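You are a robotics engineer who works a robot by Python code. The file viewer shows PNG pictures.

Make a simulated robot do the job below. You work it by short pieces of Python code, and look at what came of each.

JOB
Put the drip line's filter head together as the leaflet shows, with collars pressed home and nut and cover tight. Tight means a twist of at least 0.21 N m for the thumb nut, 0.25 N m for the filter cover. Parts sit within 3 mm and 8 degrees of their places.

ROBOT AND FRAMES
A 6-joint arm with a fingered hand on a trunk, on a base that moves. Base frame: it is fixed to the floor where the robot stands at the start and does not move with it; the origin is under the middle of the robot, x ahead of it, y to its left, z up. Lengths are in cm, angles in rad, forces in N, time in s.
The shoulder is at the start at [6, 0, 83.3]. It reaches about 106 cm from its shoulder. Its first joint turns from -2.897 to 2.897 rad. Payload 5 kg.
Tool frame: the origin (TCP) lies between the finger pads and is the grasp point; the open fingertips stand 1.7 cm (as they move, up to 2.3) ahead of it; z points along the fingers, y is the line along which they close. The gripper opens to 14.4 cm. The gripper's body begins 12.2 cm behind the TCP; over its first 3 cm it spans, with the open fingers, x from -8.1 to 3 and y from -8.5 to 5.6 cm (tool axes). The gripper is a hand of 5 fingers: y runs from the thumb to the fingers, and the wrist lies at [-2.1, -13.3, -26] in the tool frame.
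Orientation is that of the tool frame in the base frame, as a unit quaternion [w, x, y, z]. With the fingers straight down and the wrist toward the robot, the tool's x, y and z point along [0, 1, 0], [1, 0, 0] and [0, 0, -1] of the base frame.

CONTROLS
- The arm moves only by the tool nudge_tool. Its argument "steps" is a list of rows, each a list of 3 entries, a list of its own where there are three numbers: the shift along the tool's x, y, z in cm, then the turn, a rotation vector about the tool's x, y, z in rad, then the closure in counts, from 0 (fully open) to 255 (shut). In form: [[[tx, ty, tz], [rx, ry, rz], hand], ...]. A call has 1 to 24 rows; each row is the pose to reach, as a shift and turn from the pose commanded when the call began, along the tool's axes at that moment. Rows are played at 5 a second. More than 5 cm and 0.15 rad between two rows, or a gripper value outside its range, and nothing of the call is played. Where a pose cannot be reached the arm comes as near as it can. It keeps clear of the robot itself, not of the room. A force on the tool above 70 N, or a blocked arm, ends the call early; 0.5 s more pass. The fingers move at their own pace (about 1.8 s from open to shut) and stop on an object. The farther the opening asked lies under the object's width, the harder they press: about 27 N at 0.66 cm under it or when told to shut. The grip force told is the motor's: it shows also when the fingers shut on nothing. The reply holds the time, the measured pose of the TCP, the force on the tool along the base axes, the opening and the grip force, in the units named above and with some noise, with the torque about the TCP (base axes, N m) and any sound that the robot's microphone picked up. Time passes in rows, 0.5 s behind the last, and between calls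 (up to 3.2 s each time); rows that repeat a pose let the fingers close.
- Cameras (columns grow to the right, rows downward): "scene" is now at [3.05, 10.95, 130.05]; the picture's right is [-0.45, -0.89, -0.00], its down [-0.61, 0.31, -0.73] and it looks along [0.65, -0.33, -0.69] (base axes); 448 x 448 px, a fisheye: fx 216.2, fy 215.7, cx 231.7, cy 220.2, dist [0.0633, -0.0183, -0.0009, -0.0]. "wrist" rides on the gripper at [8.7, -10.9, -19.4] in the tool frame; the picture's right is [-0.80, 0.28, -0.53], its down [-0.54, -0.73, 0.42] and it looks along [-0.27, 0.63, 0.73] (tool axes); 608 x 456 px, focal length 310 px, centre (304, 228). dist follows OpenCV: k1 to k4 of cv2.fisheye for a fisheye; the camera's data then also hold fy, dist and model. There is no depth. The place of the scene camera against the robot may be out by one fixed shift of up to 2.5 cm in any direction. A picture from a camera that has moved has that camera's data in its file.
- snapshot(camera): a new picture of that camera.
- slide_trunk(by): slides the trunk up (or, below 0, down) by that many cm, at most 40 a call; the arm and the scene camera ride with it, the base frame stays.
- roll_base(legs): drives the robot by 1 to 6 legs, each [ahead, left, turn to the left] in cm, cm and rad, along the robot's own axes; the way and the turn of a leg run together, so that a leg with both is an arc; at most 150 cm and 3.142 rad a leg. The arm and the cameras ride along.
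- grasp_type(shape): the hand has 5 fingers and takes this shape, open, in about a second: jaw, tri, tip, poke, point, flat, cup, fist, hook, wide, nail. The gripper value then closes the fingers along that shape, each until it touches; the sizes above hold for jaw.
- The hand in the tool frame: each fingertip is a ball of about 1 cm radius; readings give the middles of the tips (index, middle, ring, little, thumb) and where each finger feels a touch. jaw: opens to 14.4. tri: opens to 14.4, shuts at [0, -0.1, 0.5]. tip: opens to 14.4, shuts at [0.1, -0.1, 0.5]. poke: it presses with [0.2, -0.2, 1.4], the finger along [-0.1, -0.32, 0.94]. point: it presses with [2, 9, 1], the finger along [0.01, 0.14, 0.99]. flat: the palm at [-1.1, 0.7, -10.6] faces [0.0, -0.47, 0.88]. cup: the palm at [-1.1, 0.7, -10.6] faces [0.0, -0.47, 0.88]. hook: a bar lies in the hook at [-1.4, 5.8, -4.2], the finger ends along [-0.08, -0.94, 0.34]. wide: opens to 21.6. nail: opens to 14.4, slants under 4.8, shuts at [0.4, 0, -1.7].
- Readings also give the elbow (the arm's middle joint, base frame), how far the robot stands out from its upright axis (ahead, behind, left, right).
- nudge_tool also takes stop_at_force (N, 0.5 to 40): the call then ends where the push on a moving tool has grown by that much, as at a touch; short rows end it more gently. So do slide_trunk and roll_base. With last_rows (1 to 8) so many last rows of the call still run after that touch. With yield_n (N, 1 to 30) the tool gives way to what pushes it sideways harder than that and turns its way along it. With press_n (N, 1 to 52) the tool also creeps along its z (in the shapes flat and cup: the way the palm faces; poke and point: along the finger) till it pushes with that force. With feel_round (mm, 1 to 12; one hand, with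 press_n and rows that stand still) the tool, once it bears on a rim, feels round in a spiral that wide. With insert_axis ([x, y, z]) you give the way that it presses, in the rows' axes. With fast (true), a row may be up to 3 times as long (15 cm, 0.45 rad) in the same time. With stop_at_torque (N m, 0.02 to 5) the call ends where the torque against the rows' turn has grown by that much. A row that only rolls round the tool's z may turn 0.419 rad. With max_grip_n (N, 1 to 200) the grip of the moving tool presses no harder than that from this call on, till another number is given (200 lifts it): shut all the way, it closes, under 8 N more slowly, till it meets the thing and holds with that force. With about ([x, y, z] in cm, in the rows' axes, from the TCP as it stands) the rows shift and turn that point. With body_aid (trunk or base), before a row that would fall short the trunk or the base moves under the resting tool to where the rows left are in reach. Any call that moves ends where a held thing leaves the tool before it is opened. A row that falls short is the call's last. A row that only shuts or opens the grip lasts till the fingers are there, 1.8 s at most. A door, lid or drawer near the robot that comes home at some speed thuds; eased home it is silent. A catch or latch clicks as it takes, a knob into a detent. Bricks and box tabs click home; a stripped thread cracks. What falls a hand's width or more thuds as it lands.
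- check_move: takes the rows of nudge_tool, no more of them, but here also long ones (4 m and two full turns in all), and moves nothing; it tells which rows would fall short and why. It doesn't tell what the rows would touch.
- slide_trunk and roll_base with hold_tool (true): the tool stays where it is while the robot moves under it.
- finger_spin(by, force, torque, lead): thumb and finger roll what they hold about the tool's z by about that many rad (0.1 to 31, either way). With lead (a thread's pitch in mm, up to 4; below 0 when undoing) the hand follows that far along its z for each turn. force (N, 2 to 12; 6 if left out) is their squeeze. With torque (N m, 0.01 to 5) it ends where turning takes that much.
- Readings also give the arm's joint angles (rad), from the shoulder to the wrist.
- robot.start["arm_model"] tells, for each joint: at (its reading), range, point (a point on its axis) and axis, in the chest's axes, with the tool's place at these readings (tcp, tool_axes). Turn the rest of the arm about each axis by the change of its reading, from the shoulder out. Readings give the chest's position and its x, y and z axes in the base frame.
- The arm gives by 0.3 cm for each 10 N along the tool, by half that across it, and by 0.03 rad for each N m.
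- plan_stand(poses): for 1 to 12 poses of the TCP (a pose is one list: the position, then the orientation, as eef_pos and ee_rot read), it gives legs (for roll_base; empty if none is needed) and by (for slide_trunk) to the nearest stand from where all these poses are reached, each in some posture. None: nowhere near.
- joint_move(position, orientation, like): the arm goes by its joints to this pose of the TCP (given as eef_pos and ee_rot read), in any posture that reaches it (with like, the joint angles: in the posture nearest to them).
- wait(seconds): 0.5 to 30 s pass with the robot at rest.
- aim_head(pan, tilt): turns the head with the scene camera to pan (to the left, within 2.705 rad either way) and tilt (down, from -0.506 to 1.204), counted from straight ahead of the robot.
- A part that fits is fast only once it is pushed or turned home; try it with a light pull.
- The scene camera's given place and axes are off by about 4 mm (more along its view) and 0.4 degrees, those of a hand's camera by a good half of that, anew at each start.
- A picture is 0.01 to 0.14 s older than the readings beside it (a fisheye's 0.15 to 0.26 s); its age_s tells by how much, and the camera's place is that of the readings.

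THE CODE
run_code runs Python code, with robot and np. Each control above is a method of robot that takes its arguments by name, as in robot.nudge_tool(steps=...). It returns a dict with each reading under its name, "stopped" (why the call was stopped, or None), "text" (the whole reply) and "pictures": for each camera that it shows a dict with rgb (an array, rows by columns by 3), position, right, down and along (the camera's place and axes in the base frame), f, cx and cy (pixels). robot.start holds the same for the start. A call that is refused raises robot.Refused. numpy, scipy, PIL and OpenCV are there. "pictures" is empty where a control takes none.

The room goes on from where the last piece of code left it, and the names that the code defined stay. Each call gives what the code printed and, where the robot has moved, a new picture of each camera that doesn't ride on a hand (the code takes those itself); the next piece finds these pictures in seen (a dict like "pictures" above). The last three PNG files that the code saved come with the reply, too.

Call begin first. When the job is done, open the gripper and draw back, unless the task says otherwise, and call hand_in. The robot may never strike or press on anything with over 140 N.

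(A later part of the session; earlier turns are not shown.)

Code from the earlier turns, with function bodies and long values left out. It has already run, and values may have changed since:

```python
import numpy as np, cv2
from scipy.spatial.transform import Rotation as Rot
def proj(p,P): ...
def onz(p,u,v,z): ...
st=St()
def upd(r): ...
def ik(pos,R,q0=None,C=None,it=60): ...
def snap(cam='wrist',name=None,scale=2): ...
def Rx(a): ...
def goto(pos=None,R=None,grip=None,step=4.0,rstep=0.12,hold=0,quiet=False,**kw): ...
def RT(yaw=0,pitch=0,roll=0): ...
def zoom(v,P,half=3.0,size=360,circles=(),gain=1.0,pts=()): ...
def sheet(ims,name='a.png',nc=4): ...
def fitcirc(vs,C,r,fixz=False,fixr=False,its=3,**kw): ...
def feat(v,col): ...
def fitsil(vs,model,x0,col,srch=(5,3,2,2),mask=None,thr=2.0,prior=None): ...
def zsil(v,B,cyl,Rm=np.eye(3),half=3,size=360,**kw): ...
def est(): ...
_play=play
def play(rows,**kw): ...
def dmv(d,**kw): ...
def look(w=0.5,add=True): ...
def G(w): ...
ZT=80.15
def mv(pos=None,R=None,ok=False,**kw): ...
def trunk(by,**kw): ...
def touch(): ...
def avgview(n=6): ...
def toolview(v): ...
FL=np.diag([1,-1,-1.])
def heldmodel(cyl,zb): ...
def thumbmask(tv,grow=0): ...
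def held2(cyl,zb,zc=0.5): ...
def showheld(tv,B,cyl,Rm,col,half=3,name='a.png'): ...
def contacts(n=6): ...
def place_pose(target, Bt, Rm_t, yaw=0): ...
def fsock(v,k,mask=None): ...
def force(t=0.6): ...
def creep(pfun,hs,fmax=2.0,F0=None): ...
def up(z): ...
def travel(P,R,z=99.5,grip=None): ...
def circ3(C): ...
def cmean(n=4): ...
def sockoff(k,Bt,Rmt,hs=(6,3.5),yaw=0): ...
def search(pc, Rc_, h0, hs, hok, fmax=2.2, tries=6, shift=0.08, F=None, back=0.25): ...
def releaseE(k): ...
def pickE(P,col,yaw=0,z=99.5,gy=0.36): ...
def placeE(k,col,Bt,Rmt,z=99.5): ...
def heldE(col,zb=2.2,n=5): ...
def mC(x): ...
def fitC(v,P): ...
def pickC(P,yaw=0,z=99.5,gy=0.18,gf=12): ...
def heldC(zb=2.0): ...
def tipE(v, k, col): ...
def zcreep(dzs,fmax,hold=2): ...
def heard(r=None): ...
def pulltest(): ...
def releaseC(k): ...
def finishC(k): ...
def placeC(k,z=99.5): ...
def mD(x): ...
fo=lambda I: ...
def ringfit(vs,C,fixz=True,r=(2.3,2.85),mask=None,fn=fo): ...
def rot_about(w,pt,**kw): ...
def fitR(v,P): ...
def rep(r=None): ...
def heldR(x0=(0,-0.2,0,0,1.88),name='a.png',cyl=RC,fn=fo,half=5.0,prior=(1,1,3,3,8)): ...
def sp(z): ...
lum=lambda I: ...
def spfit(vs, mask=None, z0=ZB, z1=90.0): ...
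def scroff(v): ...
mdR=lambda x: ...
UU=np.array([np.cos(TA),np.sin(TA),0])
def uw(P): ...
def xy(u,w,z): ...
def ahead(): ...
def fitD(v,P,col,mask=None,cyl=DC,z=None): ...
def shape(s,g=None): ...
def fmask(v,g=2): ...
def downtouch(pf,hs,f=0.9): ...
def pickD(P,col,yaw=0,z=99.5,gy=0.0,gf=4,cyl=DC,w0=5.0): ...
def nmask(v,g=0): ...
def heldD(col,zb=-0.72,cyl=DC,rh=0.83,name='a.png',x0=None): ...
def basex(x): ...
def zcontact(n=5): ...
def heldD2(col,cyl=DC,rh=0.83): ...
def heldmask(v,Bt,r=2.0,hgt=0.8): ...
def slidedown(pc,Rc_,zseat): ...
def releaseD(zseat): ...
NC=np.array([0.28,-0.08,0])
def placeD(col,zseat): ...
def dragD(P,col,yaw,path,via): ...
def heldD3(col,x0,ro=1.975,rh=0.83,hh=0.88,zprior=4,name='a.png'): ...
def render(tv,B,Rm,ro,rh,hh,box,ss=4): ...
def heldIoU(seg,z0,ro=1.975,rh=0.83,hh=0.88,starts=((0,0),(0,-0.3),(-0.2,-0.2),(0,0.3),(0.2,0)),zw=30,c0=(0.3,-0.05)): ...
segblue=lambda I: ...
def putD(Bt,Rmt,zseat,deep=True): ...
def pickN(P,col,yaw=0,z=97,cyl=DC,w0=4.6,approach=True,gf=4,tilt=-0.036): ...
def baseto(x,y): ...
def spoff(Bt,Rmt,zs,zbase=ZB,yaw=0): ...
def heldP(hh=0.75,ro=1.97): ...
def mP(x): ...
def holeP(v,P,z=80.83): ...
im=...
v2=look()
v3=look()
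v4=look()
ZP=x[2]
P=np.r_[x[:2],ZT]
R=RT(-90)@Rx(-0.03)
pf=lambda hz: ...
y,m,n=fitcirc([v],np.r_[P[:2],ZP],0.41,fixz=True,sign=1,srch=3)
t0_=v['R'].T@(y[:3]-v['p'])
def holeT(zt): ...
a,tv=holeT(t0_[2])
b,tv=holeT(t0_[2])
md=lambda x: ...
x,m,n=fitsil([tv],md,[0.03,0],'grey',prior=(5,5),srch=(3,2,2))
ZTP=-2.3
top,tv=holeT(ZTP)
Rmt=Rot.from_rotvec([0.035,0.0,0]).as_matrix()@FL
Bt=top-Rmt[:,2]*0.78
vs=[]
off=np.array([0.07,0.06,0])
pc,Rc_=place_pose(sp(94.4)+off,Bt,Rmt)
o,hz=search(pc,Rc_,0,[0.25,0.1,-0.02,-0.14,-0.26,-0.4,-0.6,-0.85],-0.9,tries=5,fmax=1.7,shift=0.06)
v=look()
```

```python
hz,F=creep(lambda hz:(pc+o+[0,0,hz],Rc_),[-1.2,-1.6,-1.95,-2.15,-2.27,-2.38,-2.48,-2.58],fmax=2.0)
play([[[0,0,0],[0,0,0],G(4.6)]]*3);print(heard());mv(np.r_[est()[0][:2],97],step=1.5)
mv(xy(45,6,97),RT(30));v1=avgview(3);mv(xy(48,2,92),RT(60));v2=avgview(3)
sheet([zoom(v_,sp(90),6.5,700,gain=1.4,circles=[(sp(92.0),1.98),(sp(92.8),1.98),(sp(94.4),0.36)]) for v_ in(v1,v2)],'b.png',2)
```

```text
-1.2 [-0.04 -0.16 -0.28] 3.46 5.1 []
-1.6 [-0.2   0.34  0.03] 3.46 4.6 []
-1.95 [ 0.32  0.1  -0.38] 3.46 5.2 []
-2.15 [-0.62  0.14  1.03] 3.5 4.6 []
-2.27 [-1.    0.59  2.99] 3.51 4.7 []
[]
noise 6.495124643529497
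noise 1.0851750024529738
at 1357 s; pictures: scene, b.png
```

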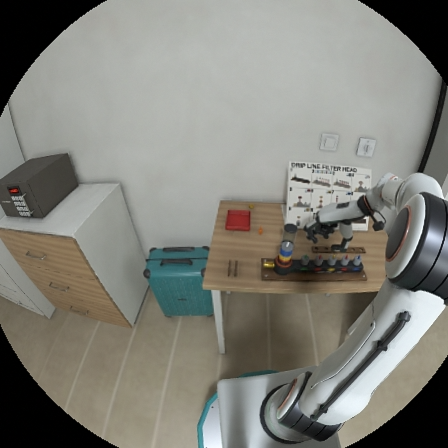

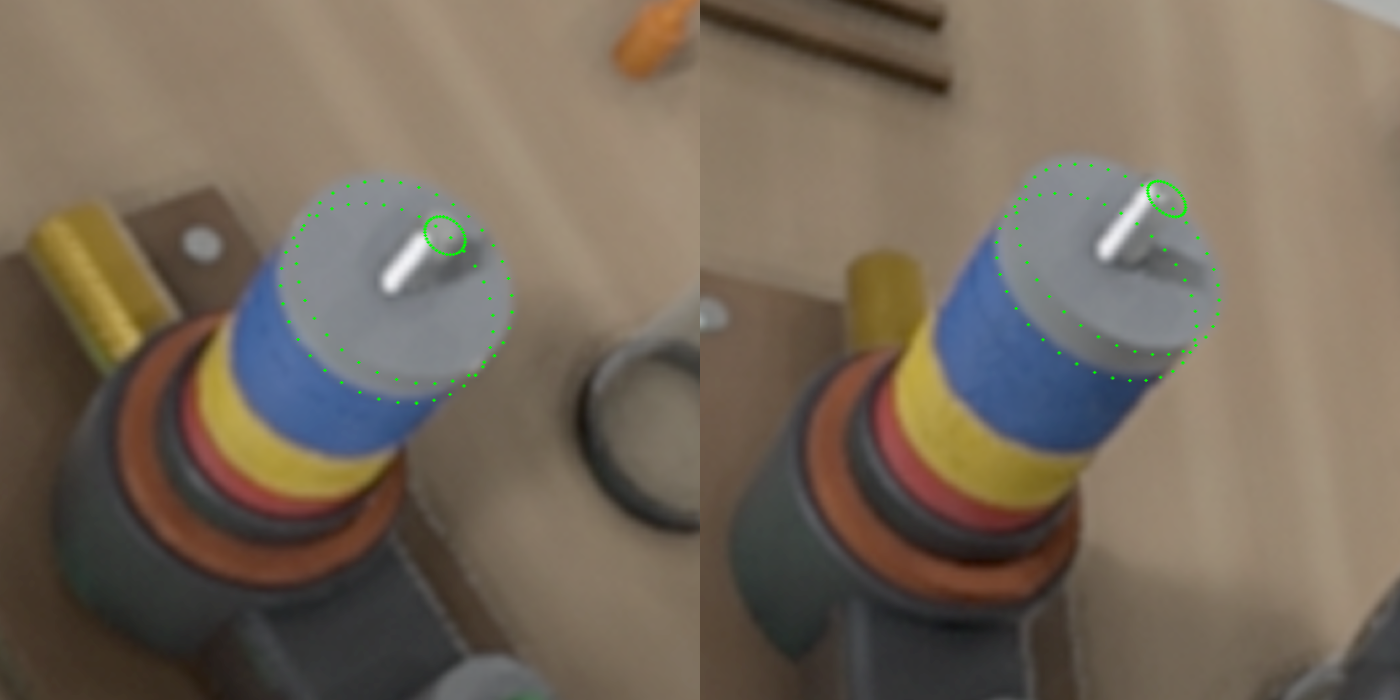

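```python
mv(xy(50,-2,99),RT(20));mv(xy(64,26,99),RT(-30));baseto(9,14)
NP_=np.array([91.31,11.07,ZT]);vs=[]
for P_,yw in((xy(78,22,88),0),(xy(80,24,86),-30),(xy(86,24,85),-64),(xy(78,24,86),-95)):
    mv(P_,RT(yw),stop_at_force=4 if P_@UU>82 else 30);vs.append(avgview(3))
def mN(x): return np.array([x[0],x[1],80.05]),[(x[2],0,x[3]),(x[4],x[3],x[5])],np.eye(3)
x,m,n=fitsil(vs,mN,[91.31,11.07,0.9,0.5,1.25,1.2],'brass',srch=(4,3,2,2));print(x,m,n)
print(fitcirc(vs,np.r_[x[:2],80.05+x[5]],0.35,sign=1,srch=3))
sheet([zsil(v_,*mN(x),half=2.2,size=450,gain=1.6) for v_ in vs]+[zoom(v_,NP_+[0,0,.5],2.2,450,gain=1.6) for v_ in vs],'a.png',4)
```

```text
[8.5, 13.93, 0.004] None [67.42, 14.66, 99.19]
noise 2.593514641209739
noise 3.238624671415897
noise 1.2893480896722513
noise 3.2700417836082365
[90.993 10.848  0.9    0.668  1.337  1.32 ] 0.25 230
(array([91.007, 10.837, 81.395,  0.389]), np.float64(0.37308065129495616), 130)
at 1384 s; pictures: scene, a.png
```

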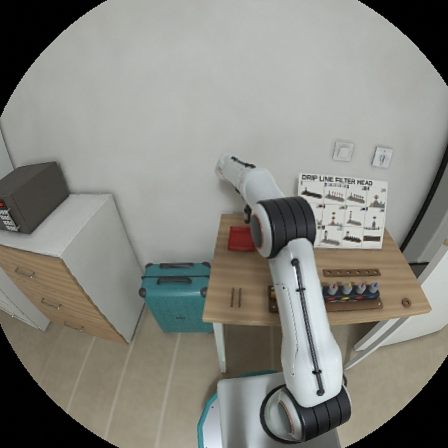

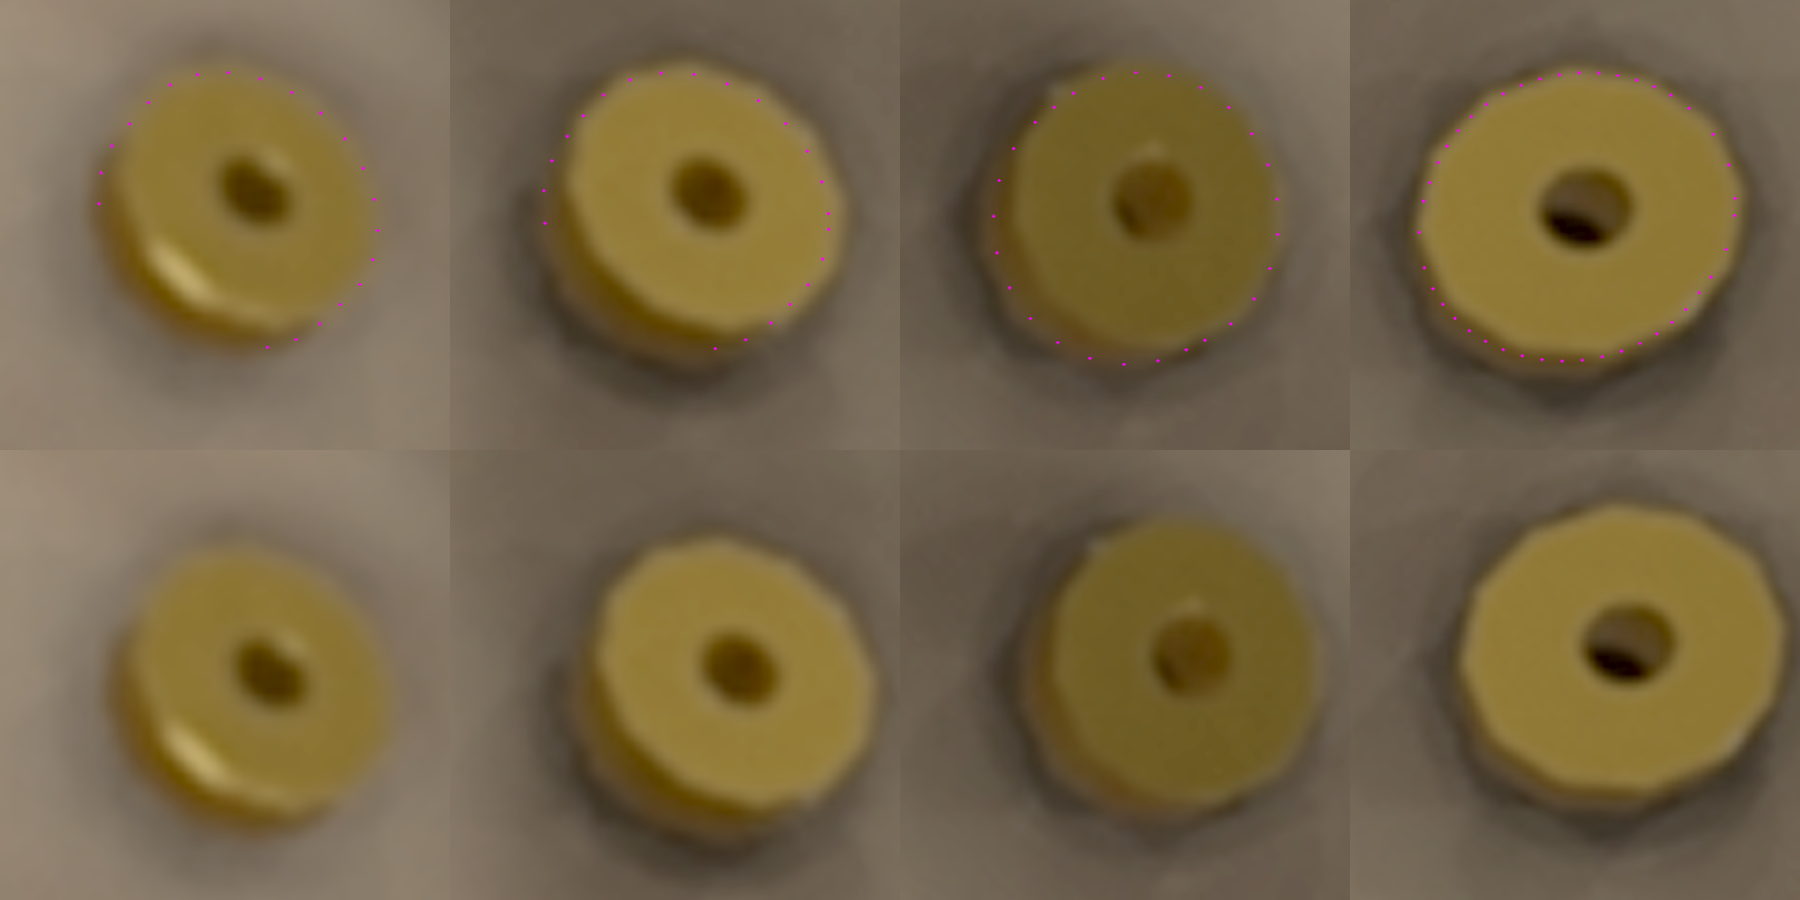

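```python
import inspect
from PIL import Image
v=look();Image.fromarray(v['rgb']).save('w.png')
s=snap('scene');Image.fromarray(s['rgb']).resize((896,896),Image.LANCZOS).save('s.png')
print(st.r['text'])
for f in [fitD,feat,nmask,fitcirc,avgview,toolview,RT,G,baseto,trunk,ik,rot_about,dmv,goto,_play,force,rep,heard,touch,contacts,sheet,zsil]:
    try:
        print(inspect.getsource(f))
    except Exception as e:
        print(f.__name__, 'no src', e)
```

```text
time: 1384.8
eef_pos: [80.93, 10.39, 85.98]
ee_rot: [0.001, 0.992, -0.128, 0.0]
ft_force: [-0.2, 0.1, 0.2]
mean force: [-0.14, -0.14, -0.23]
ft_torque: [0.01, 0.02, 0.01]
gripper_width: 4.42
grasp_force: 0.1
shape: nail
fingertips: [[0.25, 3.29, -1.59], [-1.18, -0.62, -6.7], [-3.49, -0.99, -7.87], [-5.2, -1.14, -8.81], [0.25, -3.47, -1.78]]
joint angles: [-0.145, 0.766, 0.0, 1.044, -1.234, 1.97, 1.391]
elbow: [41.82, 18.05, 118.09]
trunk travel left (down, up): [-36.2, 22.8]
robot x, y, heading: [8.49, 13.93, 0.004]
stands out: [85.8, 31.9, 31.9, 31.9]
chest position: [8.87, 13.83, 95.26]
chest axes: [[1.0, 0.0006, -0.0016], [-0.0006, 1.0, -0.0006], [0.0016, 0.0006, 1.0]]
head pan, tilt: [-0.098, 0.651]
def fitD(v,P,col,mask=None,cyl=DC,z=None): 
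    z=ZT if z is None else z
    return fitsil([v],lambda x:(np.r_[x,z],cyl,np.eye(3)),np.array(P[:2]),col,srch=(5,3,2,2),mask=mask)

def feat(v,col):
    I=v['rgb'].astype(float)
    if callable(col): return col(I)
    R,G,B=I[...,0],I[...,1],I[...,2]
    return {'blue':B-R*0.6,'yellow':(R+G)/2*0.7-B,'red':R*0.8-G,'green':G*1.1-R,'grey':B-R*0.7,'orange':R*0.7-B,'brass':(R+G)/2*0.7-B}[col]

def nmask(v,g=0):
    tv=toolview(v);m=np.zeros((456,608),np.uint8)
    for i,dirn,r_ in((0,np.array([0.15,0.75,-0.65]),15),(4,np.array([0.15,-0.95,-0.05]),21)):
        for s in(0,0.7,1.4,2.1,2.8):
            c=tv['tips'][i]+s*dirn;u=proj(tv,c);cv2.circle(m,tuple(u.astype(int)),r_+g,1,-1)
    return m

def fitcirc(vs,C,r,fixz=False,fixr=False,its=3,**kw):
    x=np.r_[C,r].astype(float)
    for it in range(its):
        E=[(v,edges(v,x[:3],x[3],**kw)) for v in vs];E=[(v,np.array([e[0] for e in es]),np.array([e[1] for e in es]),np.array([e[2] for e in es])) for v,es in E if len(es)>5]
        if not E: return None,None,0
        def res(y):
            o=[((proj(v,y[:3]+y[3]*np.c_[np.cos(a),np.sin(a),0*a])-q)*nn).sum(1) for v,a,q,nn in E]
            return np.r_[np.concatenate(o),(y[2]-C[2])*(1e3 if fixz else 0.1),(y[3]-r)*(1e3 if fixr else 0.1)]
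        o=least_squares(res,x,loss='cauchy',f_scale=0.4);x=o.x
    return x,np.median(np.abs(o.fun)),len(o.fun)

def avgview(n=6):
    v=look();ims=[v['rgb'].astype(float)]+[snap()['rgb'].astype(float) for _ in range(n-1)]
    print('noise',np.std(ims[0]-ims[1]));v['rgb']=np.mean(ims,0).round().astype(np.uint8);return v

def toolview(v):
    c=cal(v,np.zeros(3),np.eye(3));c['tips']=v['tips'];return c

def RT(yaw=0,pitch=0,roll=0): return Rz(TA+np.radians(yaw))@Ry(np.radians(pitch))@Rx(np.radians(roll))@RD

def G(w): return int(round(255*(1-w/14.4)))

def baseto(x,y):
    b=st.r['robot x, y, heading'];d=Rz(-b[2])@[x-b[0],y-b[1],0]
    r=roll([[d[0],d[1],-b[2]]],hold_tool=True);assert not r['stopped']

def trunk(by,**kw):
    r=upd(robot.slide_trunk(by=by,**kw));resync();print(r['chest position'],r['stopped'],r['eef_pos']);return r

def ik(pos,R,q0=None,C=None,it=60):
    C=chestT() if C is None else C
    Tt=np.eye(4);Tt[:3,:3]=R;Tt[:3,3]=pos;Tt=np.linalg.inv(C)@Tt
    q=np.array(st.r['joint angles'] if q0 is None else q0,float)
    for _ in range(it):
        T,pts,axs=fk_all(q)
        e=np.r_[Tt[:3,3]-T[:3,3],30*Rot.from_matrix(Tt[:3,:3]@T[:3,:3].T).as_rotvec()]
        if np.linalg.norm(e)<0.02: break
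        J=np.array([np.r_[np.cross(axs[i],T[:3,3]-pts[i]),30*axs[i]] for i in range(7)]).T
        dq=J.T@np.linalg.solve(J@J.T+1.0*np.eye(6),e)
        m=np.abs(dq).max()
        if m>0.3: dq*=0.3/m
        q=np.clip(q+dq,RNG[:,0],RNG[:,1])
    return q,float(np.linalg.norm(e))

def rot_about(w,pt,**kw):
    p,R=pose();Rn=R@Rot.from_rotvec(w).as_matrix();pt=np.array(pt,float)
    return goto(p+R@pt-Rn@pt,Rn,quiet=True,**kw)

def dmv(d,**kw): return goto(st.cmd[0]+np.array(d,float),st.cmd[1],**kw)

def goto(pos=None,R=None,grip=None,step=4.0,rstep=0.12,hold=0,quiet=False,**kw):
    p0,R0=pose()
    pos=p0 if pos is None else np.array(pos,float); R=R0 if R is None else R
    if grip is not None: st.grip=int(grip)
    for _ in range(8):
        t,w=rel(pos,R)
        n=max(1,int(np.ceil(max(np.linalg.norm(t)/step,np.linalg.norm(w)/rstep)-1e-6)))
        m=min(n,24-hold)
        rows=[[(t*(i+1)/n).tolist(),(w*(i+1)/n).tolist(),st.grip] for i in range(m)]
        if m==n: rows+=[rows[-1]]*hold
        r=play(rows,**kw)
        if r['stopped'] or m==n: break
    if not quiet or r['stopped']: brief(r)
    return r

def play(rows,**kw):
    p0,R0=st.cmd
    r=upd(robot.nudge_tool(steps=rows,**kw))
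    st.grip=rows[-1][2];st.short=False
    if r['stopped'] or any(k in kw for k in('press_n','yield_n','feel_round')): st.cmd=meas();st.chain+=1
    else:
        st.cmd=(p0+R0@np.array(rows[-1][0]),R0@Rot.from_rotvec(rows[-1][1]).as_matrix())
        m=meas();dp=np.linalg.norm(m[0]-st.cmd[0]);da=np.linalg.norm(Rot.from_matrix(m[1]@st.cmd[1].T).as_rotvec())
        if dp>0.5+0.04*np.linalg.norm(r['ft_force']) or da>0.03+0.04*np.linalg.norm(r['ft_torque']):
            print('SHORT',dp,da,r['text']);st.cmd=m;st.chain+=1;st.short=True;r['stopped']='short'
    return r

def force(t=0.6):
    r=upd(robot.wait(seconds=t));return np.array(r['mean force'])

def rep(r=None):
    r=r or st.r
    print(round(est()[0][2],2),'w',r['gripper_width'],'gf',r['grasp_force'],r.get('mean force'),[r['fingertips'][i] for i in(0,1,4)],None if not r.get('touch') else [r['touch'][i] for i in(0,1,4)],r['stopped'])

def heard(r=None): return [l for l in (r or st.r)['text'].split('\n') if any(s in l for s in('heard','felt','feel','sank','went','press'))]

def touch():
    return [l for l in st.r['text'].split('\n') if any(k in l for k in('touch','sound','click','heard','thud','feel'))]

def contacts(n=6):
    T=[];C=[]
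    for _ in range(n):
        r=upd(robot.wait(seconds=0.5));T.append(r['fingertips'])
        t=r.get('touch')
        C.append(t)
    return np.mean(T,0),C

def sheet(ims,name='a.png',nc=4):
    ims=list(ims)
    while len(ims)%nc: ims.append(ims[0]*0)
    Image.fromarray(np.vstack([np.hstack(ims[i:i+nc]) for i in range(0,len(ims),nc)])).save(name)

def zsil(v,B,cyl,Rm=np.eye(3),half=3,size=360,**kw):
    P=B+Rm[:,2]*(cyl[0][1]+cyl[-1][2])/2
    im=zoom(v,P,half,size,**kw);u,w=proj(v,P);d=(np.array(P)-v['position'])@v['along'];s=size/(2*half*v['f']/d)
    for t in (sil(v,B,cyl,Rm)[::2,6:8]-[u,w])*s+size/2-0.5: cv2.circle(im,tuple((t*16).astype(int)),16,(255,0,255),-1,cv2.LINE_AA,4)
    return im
at 1385 s; pictures: scene, w.png, s.png
```

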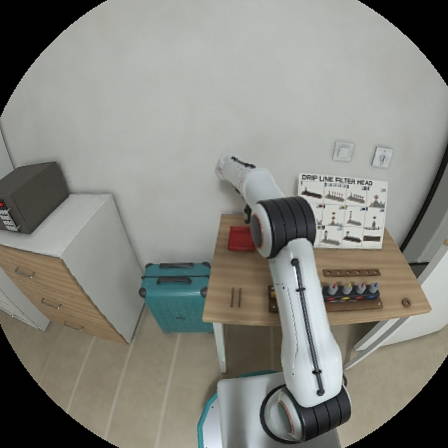

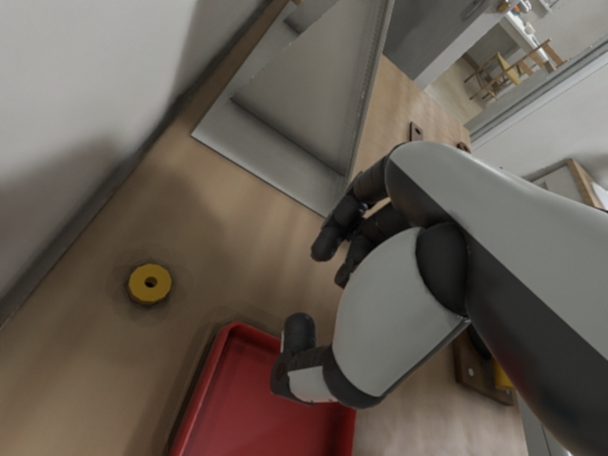

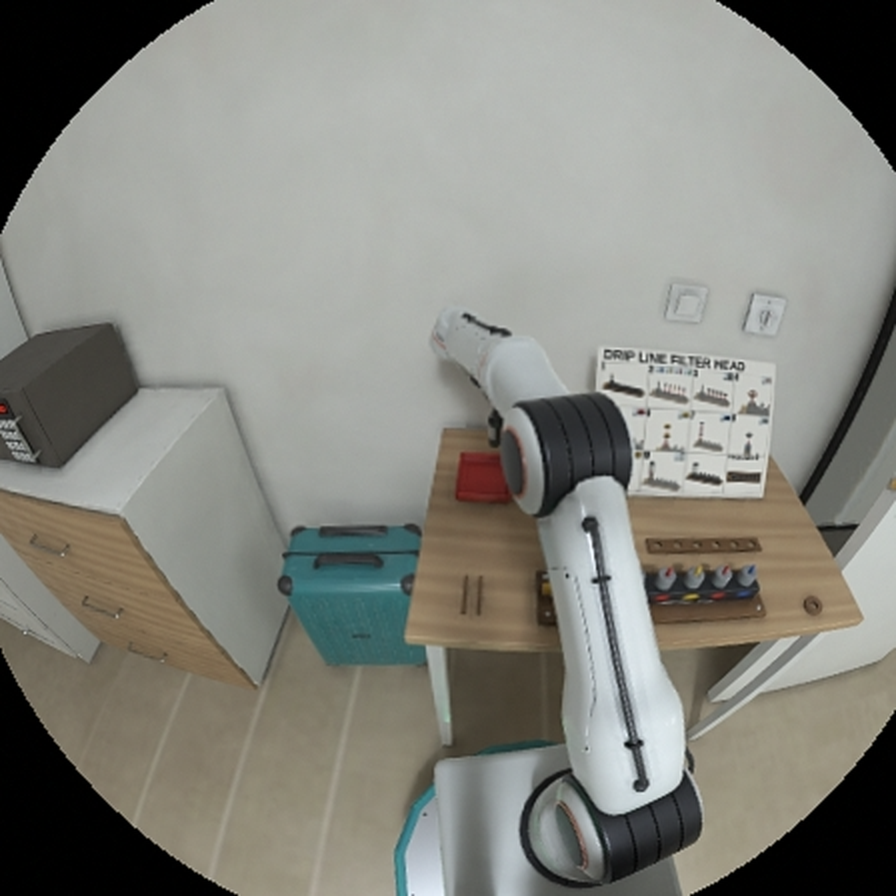

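```python
PN=np.array([91.00,10.84,ZT])
RN=RT(-64)@Rx(-0.036)
pfN=lambda hz:(PN+[0,0,hz]-RN@(NC+[0,0,-1])+[0,0,1],RN)
print(ik(*pfN(0)))
mv(xy(78,24,86),RN,grip=G(4.6))
mv(xy(84,25.5,86),RN,step=1,stop_at_force=4)
mv(*pfN(5),step=1,stop_at_force=4)
vn=[avgview(3)]
mv(*pfN(2.5),step=1,stop_at_force=4)
vn.append(avgview(3))
for v in vn: v['mask']=nmask(v)
x0=np.r_[PN[:2],0.9,0.6,1.38,1.32]
x,m,n=fitsil(vn,mN,x0,'brass',prior=[0.1,0.1,3,3,1,1]);print(x,m,n)
for v in vn: print(fitcirc([v],np.r_[PN[:2],81.38],0.41,fixz=True,sign=1,srch=4))
sheet([zsil(v,*mN(x),half=3,size=450,gain=1.4) for v in vn]+[zoom(v,np.r_[x[:2],80.7],3,450,gain=1.4) for v in vn],'a.png',2)
Image.fromarray(vn[-1]['rgb']).save('w.png');print(st.r['joint angles'])
```

```text
(array([-0.14 ,  0.902,  0.   ,  0.968, -1.147,  1.484,  1.227]), 0.0016264435659060442)
noise 3.5492592697588936
noise 1.9910435623687146
[90.999 10.841  0.9    0.544  1.34   1.302] 0.17 88
(array([91.008, 10.835, 81.38 ,  0.385]), np.float64(0.1138698346043595), 34)
(array([90.976, 10.838, 81.38 ,  0.376]), np.float64(0.13083466619301945), 34)
[-0.138, 0.883, 0.0, 0.935, -1.15, 1.532, 1.169]
at 1394 s; pictures: scene, a.png, w.png
```

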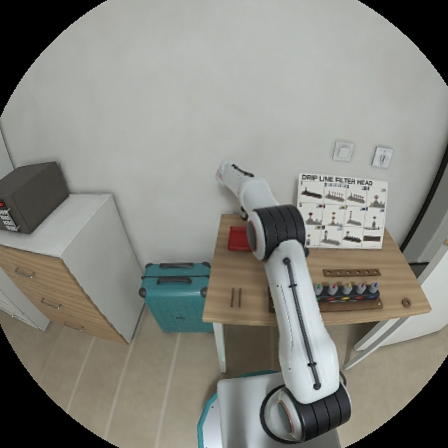

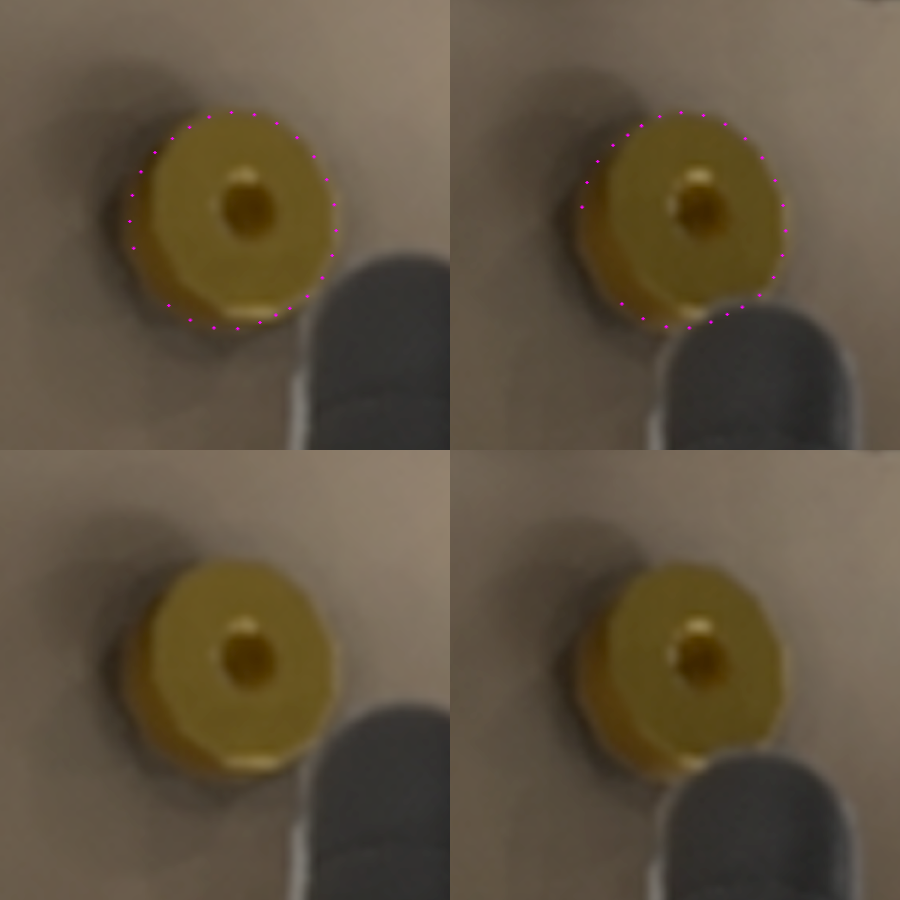

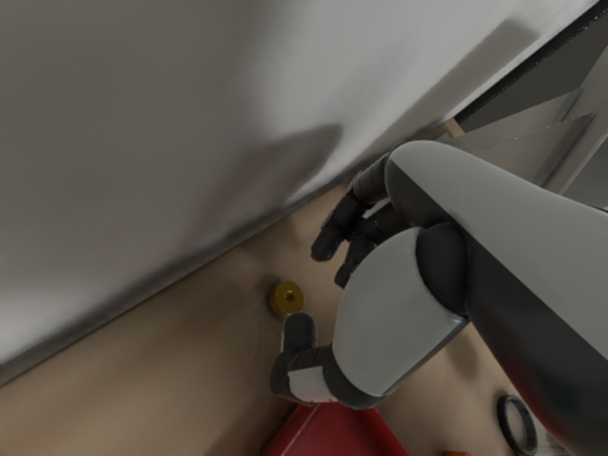

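```python
v=vn[-1]
print(uw(onz(v,(517,425),80.3)) if True else 0)
for z in(80.15,85,89.5): print(z,proj(v,[62.2,0.3,z]),proj(v,sp(z)))
im=cv2.resize(v['rgb'][330:456,430:608],None,fx=6,fy=6,interpolation=cv2.INTER_CUBIC)
Image.fromarray((255*(im/255.)**(1/1.4)).astype(np.uint8)).save('a.png')
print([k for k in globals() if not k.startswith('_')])
```

```text
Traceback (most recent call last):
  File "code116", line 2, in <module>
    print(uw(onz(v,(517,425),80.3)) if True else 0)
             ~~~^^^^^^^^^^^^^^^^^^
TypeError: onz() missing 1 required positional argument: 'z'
at 1394 s; pictures: none, as the robot has not moved
```

```python
v=vn[-1]
print(uw(onz(v,517,425,80.3)),uw(onz(v,517,425,89.5)))
for z in(80.15,85,89.5): print(z,proj(v,[62.2,0.3,z]),proj(v,sp(z)))
im=cv2.resize(v['rgb'][330:456,430:608],None,fx=6,fy=6,interpolation=cv2.INTER_CUBIC)
Image.fromarray((255*(im/255.)**(1/1.4)).astype(np.uint8)).save('a.png')
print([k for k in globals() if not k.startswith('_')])
```

```text
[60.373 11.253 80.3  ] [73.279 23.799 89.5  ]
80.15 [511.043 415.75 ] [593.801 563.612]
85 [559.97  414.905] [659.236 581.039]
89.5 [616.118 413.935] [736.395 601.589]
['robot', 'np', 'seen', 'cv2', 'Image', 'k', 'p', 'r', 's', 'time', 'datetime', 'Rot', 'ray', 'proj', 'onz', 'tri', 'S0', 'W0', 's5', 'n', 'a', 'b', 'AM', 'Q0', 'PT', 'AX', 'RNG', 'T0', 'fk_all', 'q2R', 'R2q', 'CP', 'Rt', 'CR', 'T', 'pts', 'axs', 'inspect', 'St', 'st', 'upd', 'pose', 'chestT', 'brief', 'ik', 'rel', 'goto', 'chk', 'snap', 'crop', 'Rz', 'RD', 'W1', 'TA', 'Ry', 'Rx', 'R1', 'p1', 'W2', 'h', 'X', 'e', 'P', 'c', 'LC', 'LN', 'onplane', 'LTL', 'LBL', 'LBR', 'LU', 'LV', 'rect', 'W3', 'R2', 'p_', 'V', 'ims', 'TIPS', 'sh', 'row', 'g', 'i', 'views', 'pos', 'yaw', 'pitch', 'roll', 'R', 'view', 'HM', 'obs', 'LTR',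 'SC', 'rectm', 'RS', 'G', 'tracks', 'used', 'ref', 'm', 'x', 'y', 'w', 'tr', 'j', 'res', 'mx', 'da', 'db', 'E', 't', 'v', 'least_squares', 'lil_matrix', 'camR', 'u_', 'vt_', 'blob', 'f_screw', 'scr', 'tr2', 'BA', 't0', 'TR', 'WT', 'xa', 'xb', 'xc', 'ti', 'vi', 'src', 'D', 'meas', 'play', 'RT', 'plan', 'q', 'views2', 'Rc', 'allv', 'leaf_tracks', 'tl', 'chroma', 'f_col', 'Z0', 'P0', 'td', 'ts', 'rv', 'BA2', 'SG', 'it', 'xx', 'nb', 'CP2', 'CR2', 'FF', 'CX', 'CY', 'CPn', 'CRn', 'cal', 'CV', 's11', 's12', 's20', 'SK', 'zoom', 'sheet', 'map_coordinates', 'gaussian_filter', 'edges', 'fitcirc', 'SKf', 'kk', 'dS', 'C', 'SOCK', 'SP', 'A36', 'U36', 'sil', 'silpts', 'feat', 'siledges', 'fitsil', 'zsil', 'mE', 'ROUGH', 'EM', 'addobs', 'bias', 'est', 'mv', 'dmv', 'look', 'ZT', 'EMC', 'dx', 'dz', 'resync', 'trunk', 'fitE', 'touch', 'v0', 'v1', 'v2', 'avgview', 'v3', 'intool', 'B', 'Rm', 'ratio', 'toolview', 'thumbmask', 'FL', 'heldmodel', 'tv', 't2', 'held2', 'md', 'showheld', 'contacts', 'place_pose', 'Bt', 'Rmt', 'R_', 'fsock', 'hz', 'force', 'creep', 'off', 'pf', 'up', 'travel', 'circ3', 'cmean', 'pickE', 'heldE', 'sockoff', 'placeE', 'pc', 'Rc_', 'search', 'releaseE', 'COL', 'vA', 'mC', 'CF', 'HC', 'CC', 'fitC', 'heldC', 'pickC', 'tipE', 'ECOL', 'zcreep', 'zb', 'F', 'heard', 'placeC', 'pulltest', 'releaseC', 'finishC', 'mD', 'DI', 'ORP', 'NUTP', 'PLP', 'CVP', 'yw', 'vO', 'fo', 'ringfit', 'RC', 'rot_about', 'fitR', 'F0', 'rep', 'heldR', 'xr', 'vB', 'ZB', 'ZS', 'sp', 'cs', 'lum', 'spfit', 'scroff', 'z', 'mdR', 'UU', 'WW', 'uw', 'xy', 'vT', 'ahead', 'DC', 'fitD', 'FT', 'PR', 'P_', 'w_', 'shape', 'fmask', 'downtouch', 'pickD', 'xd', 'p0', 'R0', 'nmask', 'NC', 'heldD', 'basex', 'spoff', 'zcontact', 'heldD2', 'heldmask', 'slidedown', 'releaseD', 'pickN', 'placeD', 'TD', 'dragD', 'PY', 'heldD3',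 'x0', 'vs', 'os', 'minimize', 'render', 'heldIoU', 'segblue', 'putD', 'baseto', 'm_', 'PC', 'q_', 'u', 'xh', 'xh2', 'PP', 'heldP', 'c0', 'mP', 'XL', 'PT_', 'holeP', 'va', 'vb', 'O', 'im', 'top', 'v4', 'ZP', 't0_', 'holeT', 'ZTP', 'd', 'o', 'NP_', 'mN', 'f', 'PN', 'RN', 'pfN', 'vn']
at 1394 s; pictures: a.png
```

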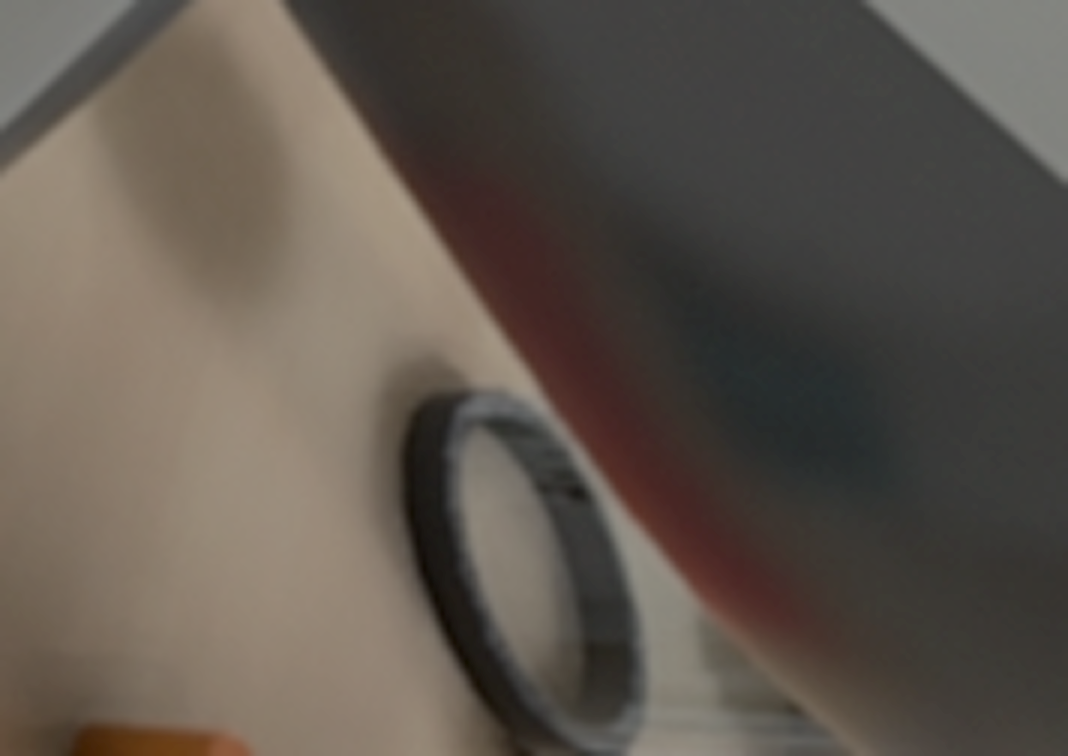

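```python
PN[:2]=[90.99,10.84]
mv(*pfN(0.8),step=1,stop_at_force=4)
hz=downtouch(pfN,[0.2,-0.2,-0.5,-0.62,-0.72,-0.8,-0.88,-0.96,-1.04,-1.12],f=1.5)
print(hz)
assert hz<-0.55
play([[[0,0,0],[0,0,0],255]]*3,max_grip_n=5);rep()
for dz in(0.3,1.5):
    r=dmv([0,0,dz],quiet=True,hold=3,step=0.2);rep()
    if r['stopped']: break
v=avgview(3);tv=toolview(v)
sheet([zoom(tv,[0.3,0,-1.5],3.5,600,gain=1.4)],'a.png',1);zcontact()
```

```text
touch at -0.8 [-1.2   0.61  2.24] [None, None, None, None, [0.1, -3.35, -0.73]]
-0.8
79.36 w 2.3 gf 5.3 [-0.17, 0.17, 1.52] [[0.42, 2.07, -1.64], [-1.2, -0.59, -7.21], [0.36, -2.46, -1.77]] [[0.5, 1.19, -1.61], None, [0.18, -1.81, -1.59]] None
79.67 w 2.14 gf 4.9 [0.04, 0.18, -0.48] [[0.42, 2.07, -1.64], [-1.17, -0.37, -8.0], [0.36, -2.46, -1.77]] [[0.52, 1.16, -1.68], None, [0.1, -1.42, -1.79]] None
81.17 w 2.14 gf 4.6 [0.01, 0.48, -0.35] [[0.42, 2.07, -1.64], [-1.17, -0.37, -8.0], [0.36, -2.46, -1.77]] [[0.47, 1.22, -1.56], None, [0.09, -1.47, -1.83]] None
noise 4.030102550044116
contacts [ 0.496  1.206 -1.576  0.128 -1.486 -1.804]
at 1409 s; pictures: scene, a.png
```

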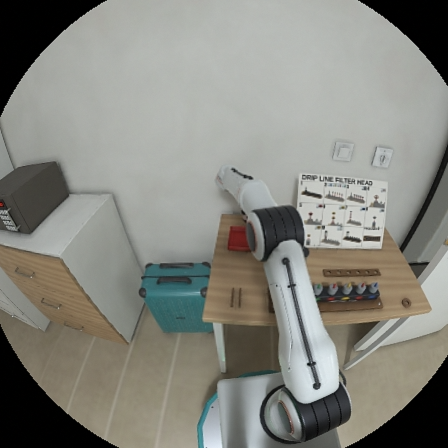

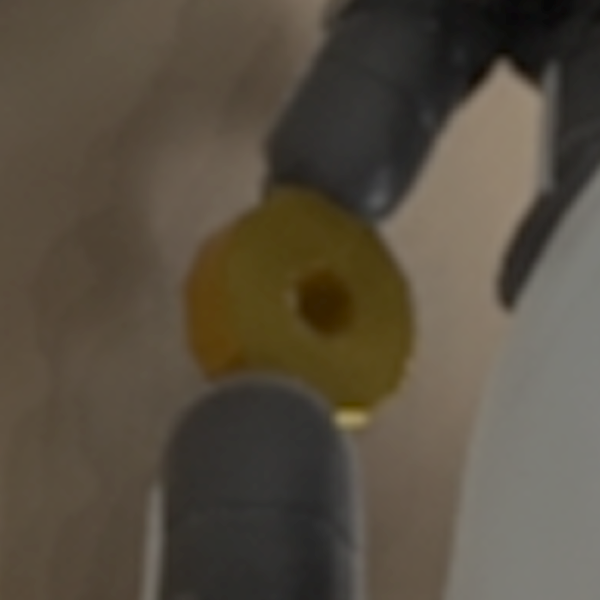

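```python
Rt0=RN.T@np.eye(3)   # nut axes in the tool frame as picked
NUTC=[(0.9,0,0.55),(1.36,0.55,1.3)]
def mNt(x):
    Rm=Rot.from_rotvec([x[3],x[4],0]).as_matrix()@Rt0
    return np.array(x[:3])-1.3*Rm[:,2],NUTC,Rm
def heldN(n=3,show=True):
    v=avgview(n);tv=toolview(v);tv['mask']=nmask(v,-3)
    y,m2,n2=fitcirc([tv],np.r_[0.3,-0.14,-1.99],0.39,fixz=True,sign=1,srch=4)
    x,m,n=fitsil([tv],mNt,np.r_[y[:3],0,0],'brass',prior=[0.1,0.1,10,3,3])
    print('hole',y,m2,n2,'sil',x,m,n)
    if show: sheet([zsil(tv,*mNt(x),half=2.5,size=500,gain=1.4),zoom(tv,y[:3],2.5,500,circles=[(y[:3],y[3]),(y[:3],1.36)],gain=1.4)],'a.png',2)
    return y,x,tv
heldN()
dmv([0,0,4.5],quiet=True,step=1)
mv(xy(78,24,86),RN,step=1.5)
rep();zcontact();y,x,tv=heldN()
```

```text
noise 3.781531965602008
hole [ 0.215 -0.156 -1.99   0.385] 0.07862731798933714 34 sil [ 0.149 -0.044 -1.716 -0.002 -0.033] 0.1 48
86.0 w 2.11 gf 5.5 None [[0.42, 2.07, -1.64], [-1.17, -0.37, -8.0], [0.39, -2.54, -1.73]] [[0.45, 1.22, -1.48], None, [0.25, -1.61, -1.65]] None
contacts [ 0.538  1.176 -1.582  0.118 -1.518 -1.708]
noise 1.1747099071420377
hole [ 0.284 -0.159 -1.99   0.39 ] 0.07570723579872699 34 sil [ 0.143  0.047 -1.556 -0.036 -0.031] 0.13 46
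at 1416 s; pictures: scene, a.png
```

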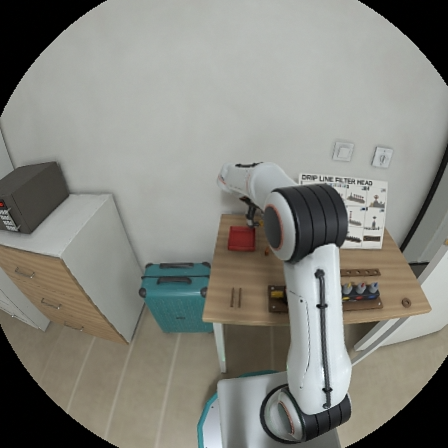

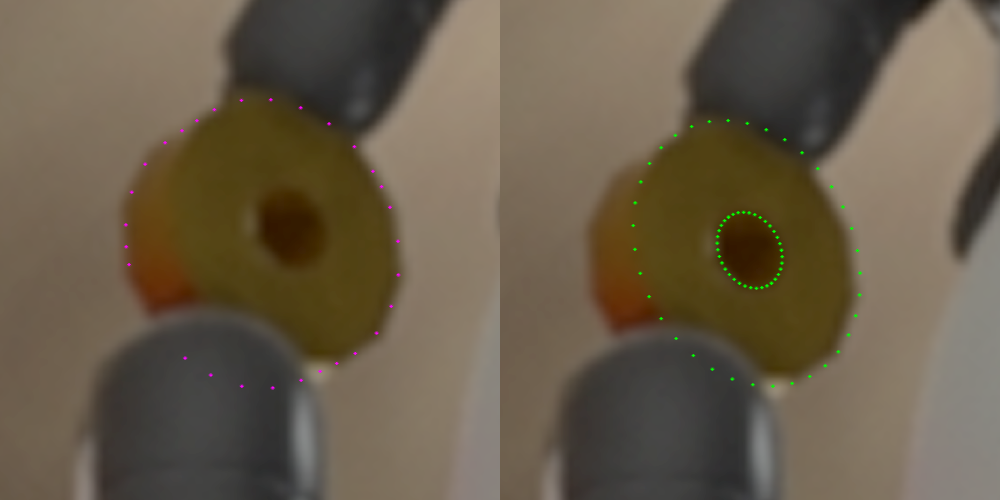

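```python
mv(xy(78,22,83),RN,step=1.5)
ims=[]
for k in range(3):
    upd(robot.wait(seconds=3));rep();zcontact(4);y,x,tv=heldN(show=False)
    ims.append(zoom(tv,[0.3,-0.1,-1.7],2.5,450,gain=1.4))
sheet(ims,'a.png',3)
```

```text
83.01 w 2.13 gf 5.1 [-0.23, 0.11, -0.62] [[0.42, 2.07, -1.64], [-1.17, -0.37, -8.0], [0.38, -2.46, -1.83]] [[0.42, 1.18, -1.63], None, [0.18, -1.5, -1.78]] None
contacts [ 0.52   1.212 -1.578  0.207 -1.47  -1.83 ]
noise 2.0885756974746563
hole [ 0.246 -0.12  -1.99   0.387] 0.07542434616246482 34 sil [ 0.134  0.052 -1.631 -0.004 -0.026] 0.11 44
83.01 w 2.14 gf 5.2 [0.02, 0.07, -0.53] [[0.47, 1.97, -1.63], [-1.17, -0.37, -8.0], [0.28, -2.52, -1.87]] [[0.47, 1.18, -1.58], None, [0.12, -1.53, -1.87]] None
contacts [ 0.505  1.185 -1.603  0.108 -1.485 -1.773]
noise 3.614325200049563
hole [ 0.223 -0.142 -1.99   0.389] 0.08309629550127365 34 sil [ 0.116 -0.003 -1.653 -0.038 -0.03 ] 0.1 46
83.02 w 2.14 gf 4.7 [0.07, 0.01, -0.35] [[0.47, 1.97, -1.63], [-1.17, -0.37, -8.0], [0.28, -2.52, -1.87]] [[0.5, 1.2, -1.64], None, [0.01, -1.45, -1.78]] None
contacts [ 0.467  1.202 -1.61   0.08  -1.488 -1.833]
noise 3.426420679888884
hole [ 0.22  -0.144 -1.99   0.388] 0.10316845498025909 34 sil [ 0.111  0.008 -1.635 -0.032 -0.039] 0.11 46
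at 1434 s; pictures: scene, a.png
```

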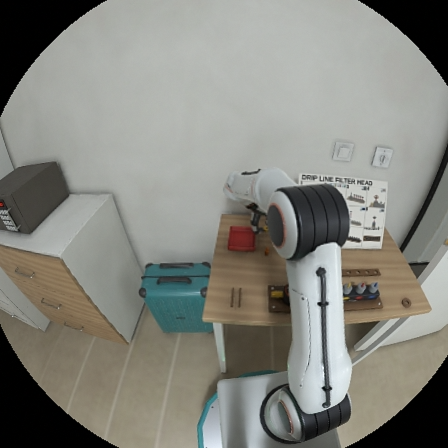

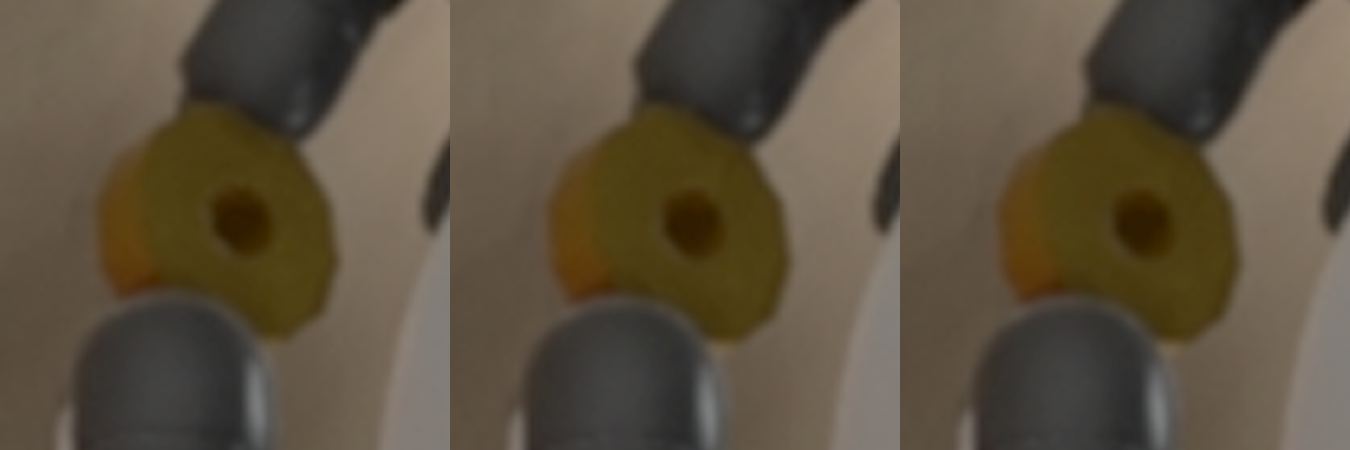

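```python
mv(xy(76,22,97),RN,step=2)
mv(xy(70,22,98),RT(-30)@Rx(-0.036),step=2,rstep=0.08);rep()
baseto(-4,14);rep();print(st.r['robot x, y, heading'],st.r['joint angles'])
Bt=np.array([0.23,-0.14,-1.99])-1.3*Rt0[:,2];print(Bt,Rt0)
p_,R_=place_pose(sp(99),Bt,Rt0,0)
mv(p_,R_,step=2,rstep=0.08);rep();print(st.r['joint angles'])
y,x,tv=heldN(show=False);v=look();print(scroff(v))
Image.fromarray(v['rgb']).save('w.png')
```

```text
98.01 w 2.14 gf 4.9 None [[0.47, 1.97, -1.63], [-1.17, -0.37, -8.0], [0.28, -2.52, -1.87]] [[0.54, 1.2, -1.55], None, [0.16, -1.56, -1.85]] None
[-3.49, 14.17, -0.003] None [72.9, 9.67, 97.94]
97.94 w 2.14 gf 5.4 None [[0.47, 1.97, -1.63], [-1.17, -0.37, -8.0], [0.28, -2.52, -1.87]] [[0.45, 1.2, -1.54], None, [0.27, -1.53, -1.82]] None
[-3.49, 14.17, -0.003] [-0.058, 0.389, 0.0, 1.347, -0.859, 1.112, 0.677]
[ 0.23  -0.187 -0.691] [[ 0.96   0.279  0.   ]
 [ 0.279 -0.96   0.036]
 [ 0.01  -0.035 -0.999]]
98.35 w 2.15 gf 4.8 None [[0.47, 1.97, -1.63], [-1.17, -0.37, -8.0], [0.28, -2.52, -1.87]] [[0.49, 1.18, -1.63], None, [0.23, -1.48, -1.84]] None
[0.215, -0.325, 0.0, 2.138, -0.147, 0.749, -0.271]
noise 3.1562887321699997
hole [ 0.238 -0.133 -1.99   0.378] 0.14955435574263526 32 sil [ 0.113  0.023 -1.632 -0.028 -0.025] 0.14 44
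[array([0.095, 0.048]), array([0.262, 0.021])]
at 1445 s; pictures: scene, w.png
```

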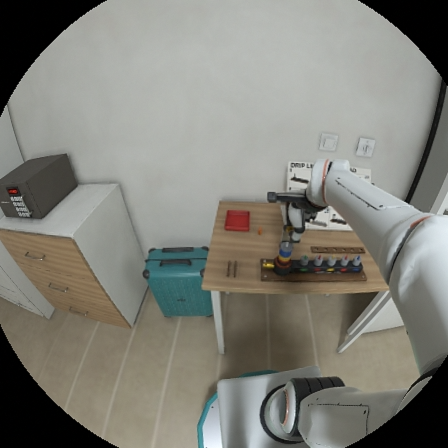

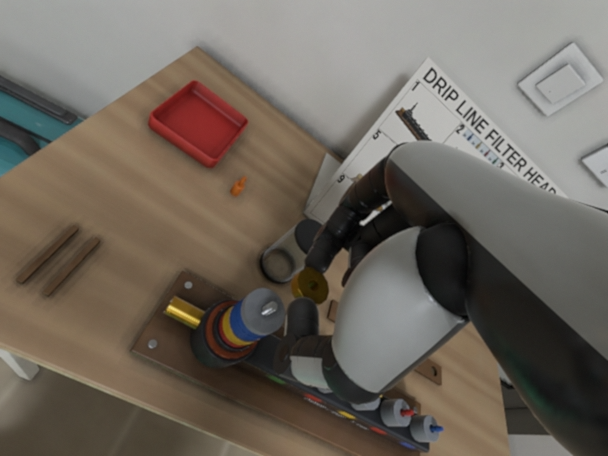

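```python
ims=[];vv=[]
for z in(99,97,95.4):
    mv(*place_pose(sp(z),Bt,Rt0,0),step=1,stop_at_force=3);v=avgview(3);v['mask']=nmask(v);vv.append(v)
    print(z,scroff(v))
    xp=fitcirc([v],sp(92.9),1.98,fixz=True,sign=0,srch=2,mask=v['mask']);print(xp)
    ims.append(zoom(v,sp(93.8),3,450,gain=1.3,circles=[(sp(92.9),1.98),(sp(94.4),0.3),(sp(92.9),0.4)]))
ims+= [zoom(v,sp(93.8),3,450,gain=1.3) for v in vv]
sheet(ims,'a.png',3)
```

```text
noise 4.515781949390087
99 [array([0.09 , 0.103]), array([0.268, 0.072])]
(array([49.372,  6.698, 92.9  ,  1.989]), np.float64(0.1606420578571028), 21)
noise 1.7343853979169732
97 [array([0.202, 0.076]), array([0.241, 0.059])]
(array([49.359,  6.757, 92.9  ,  1.957]), np.float64(0.22892269423930572), 18)
noise 1.5064315740845786
95.4 [array([0.288, 0.017]), array([0.243, 0.045])]
(array([49.375,  6.588, 92.9  ,  2.019]), np.float64(0.08249337840908391), 16)
at 1449 s; pictures: scene, a.png
```

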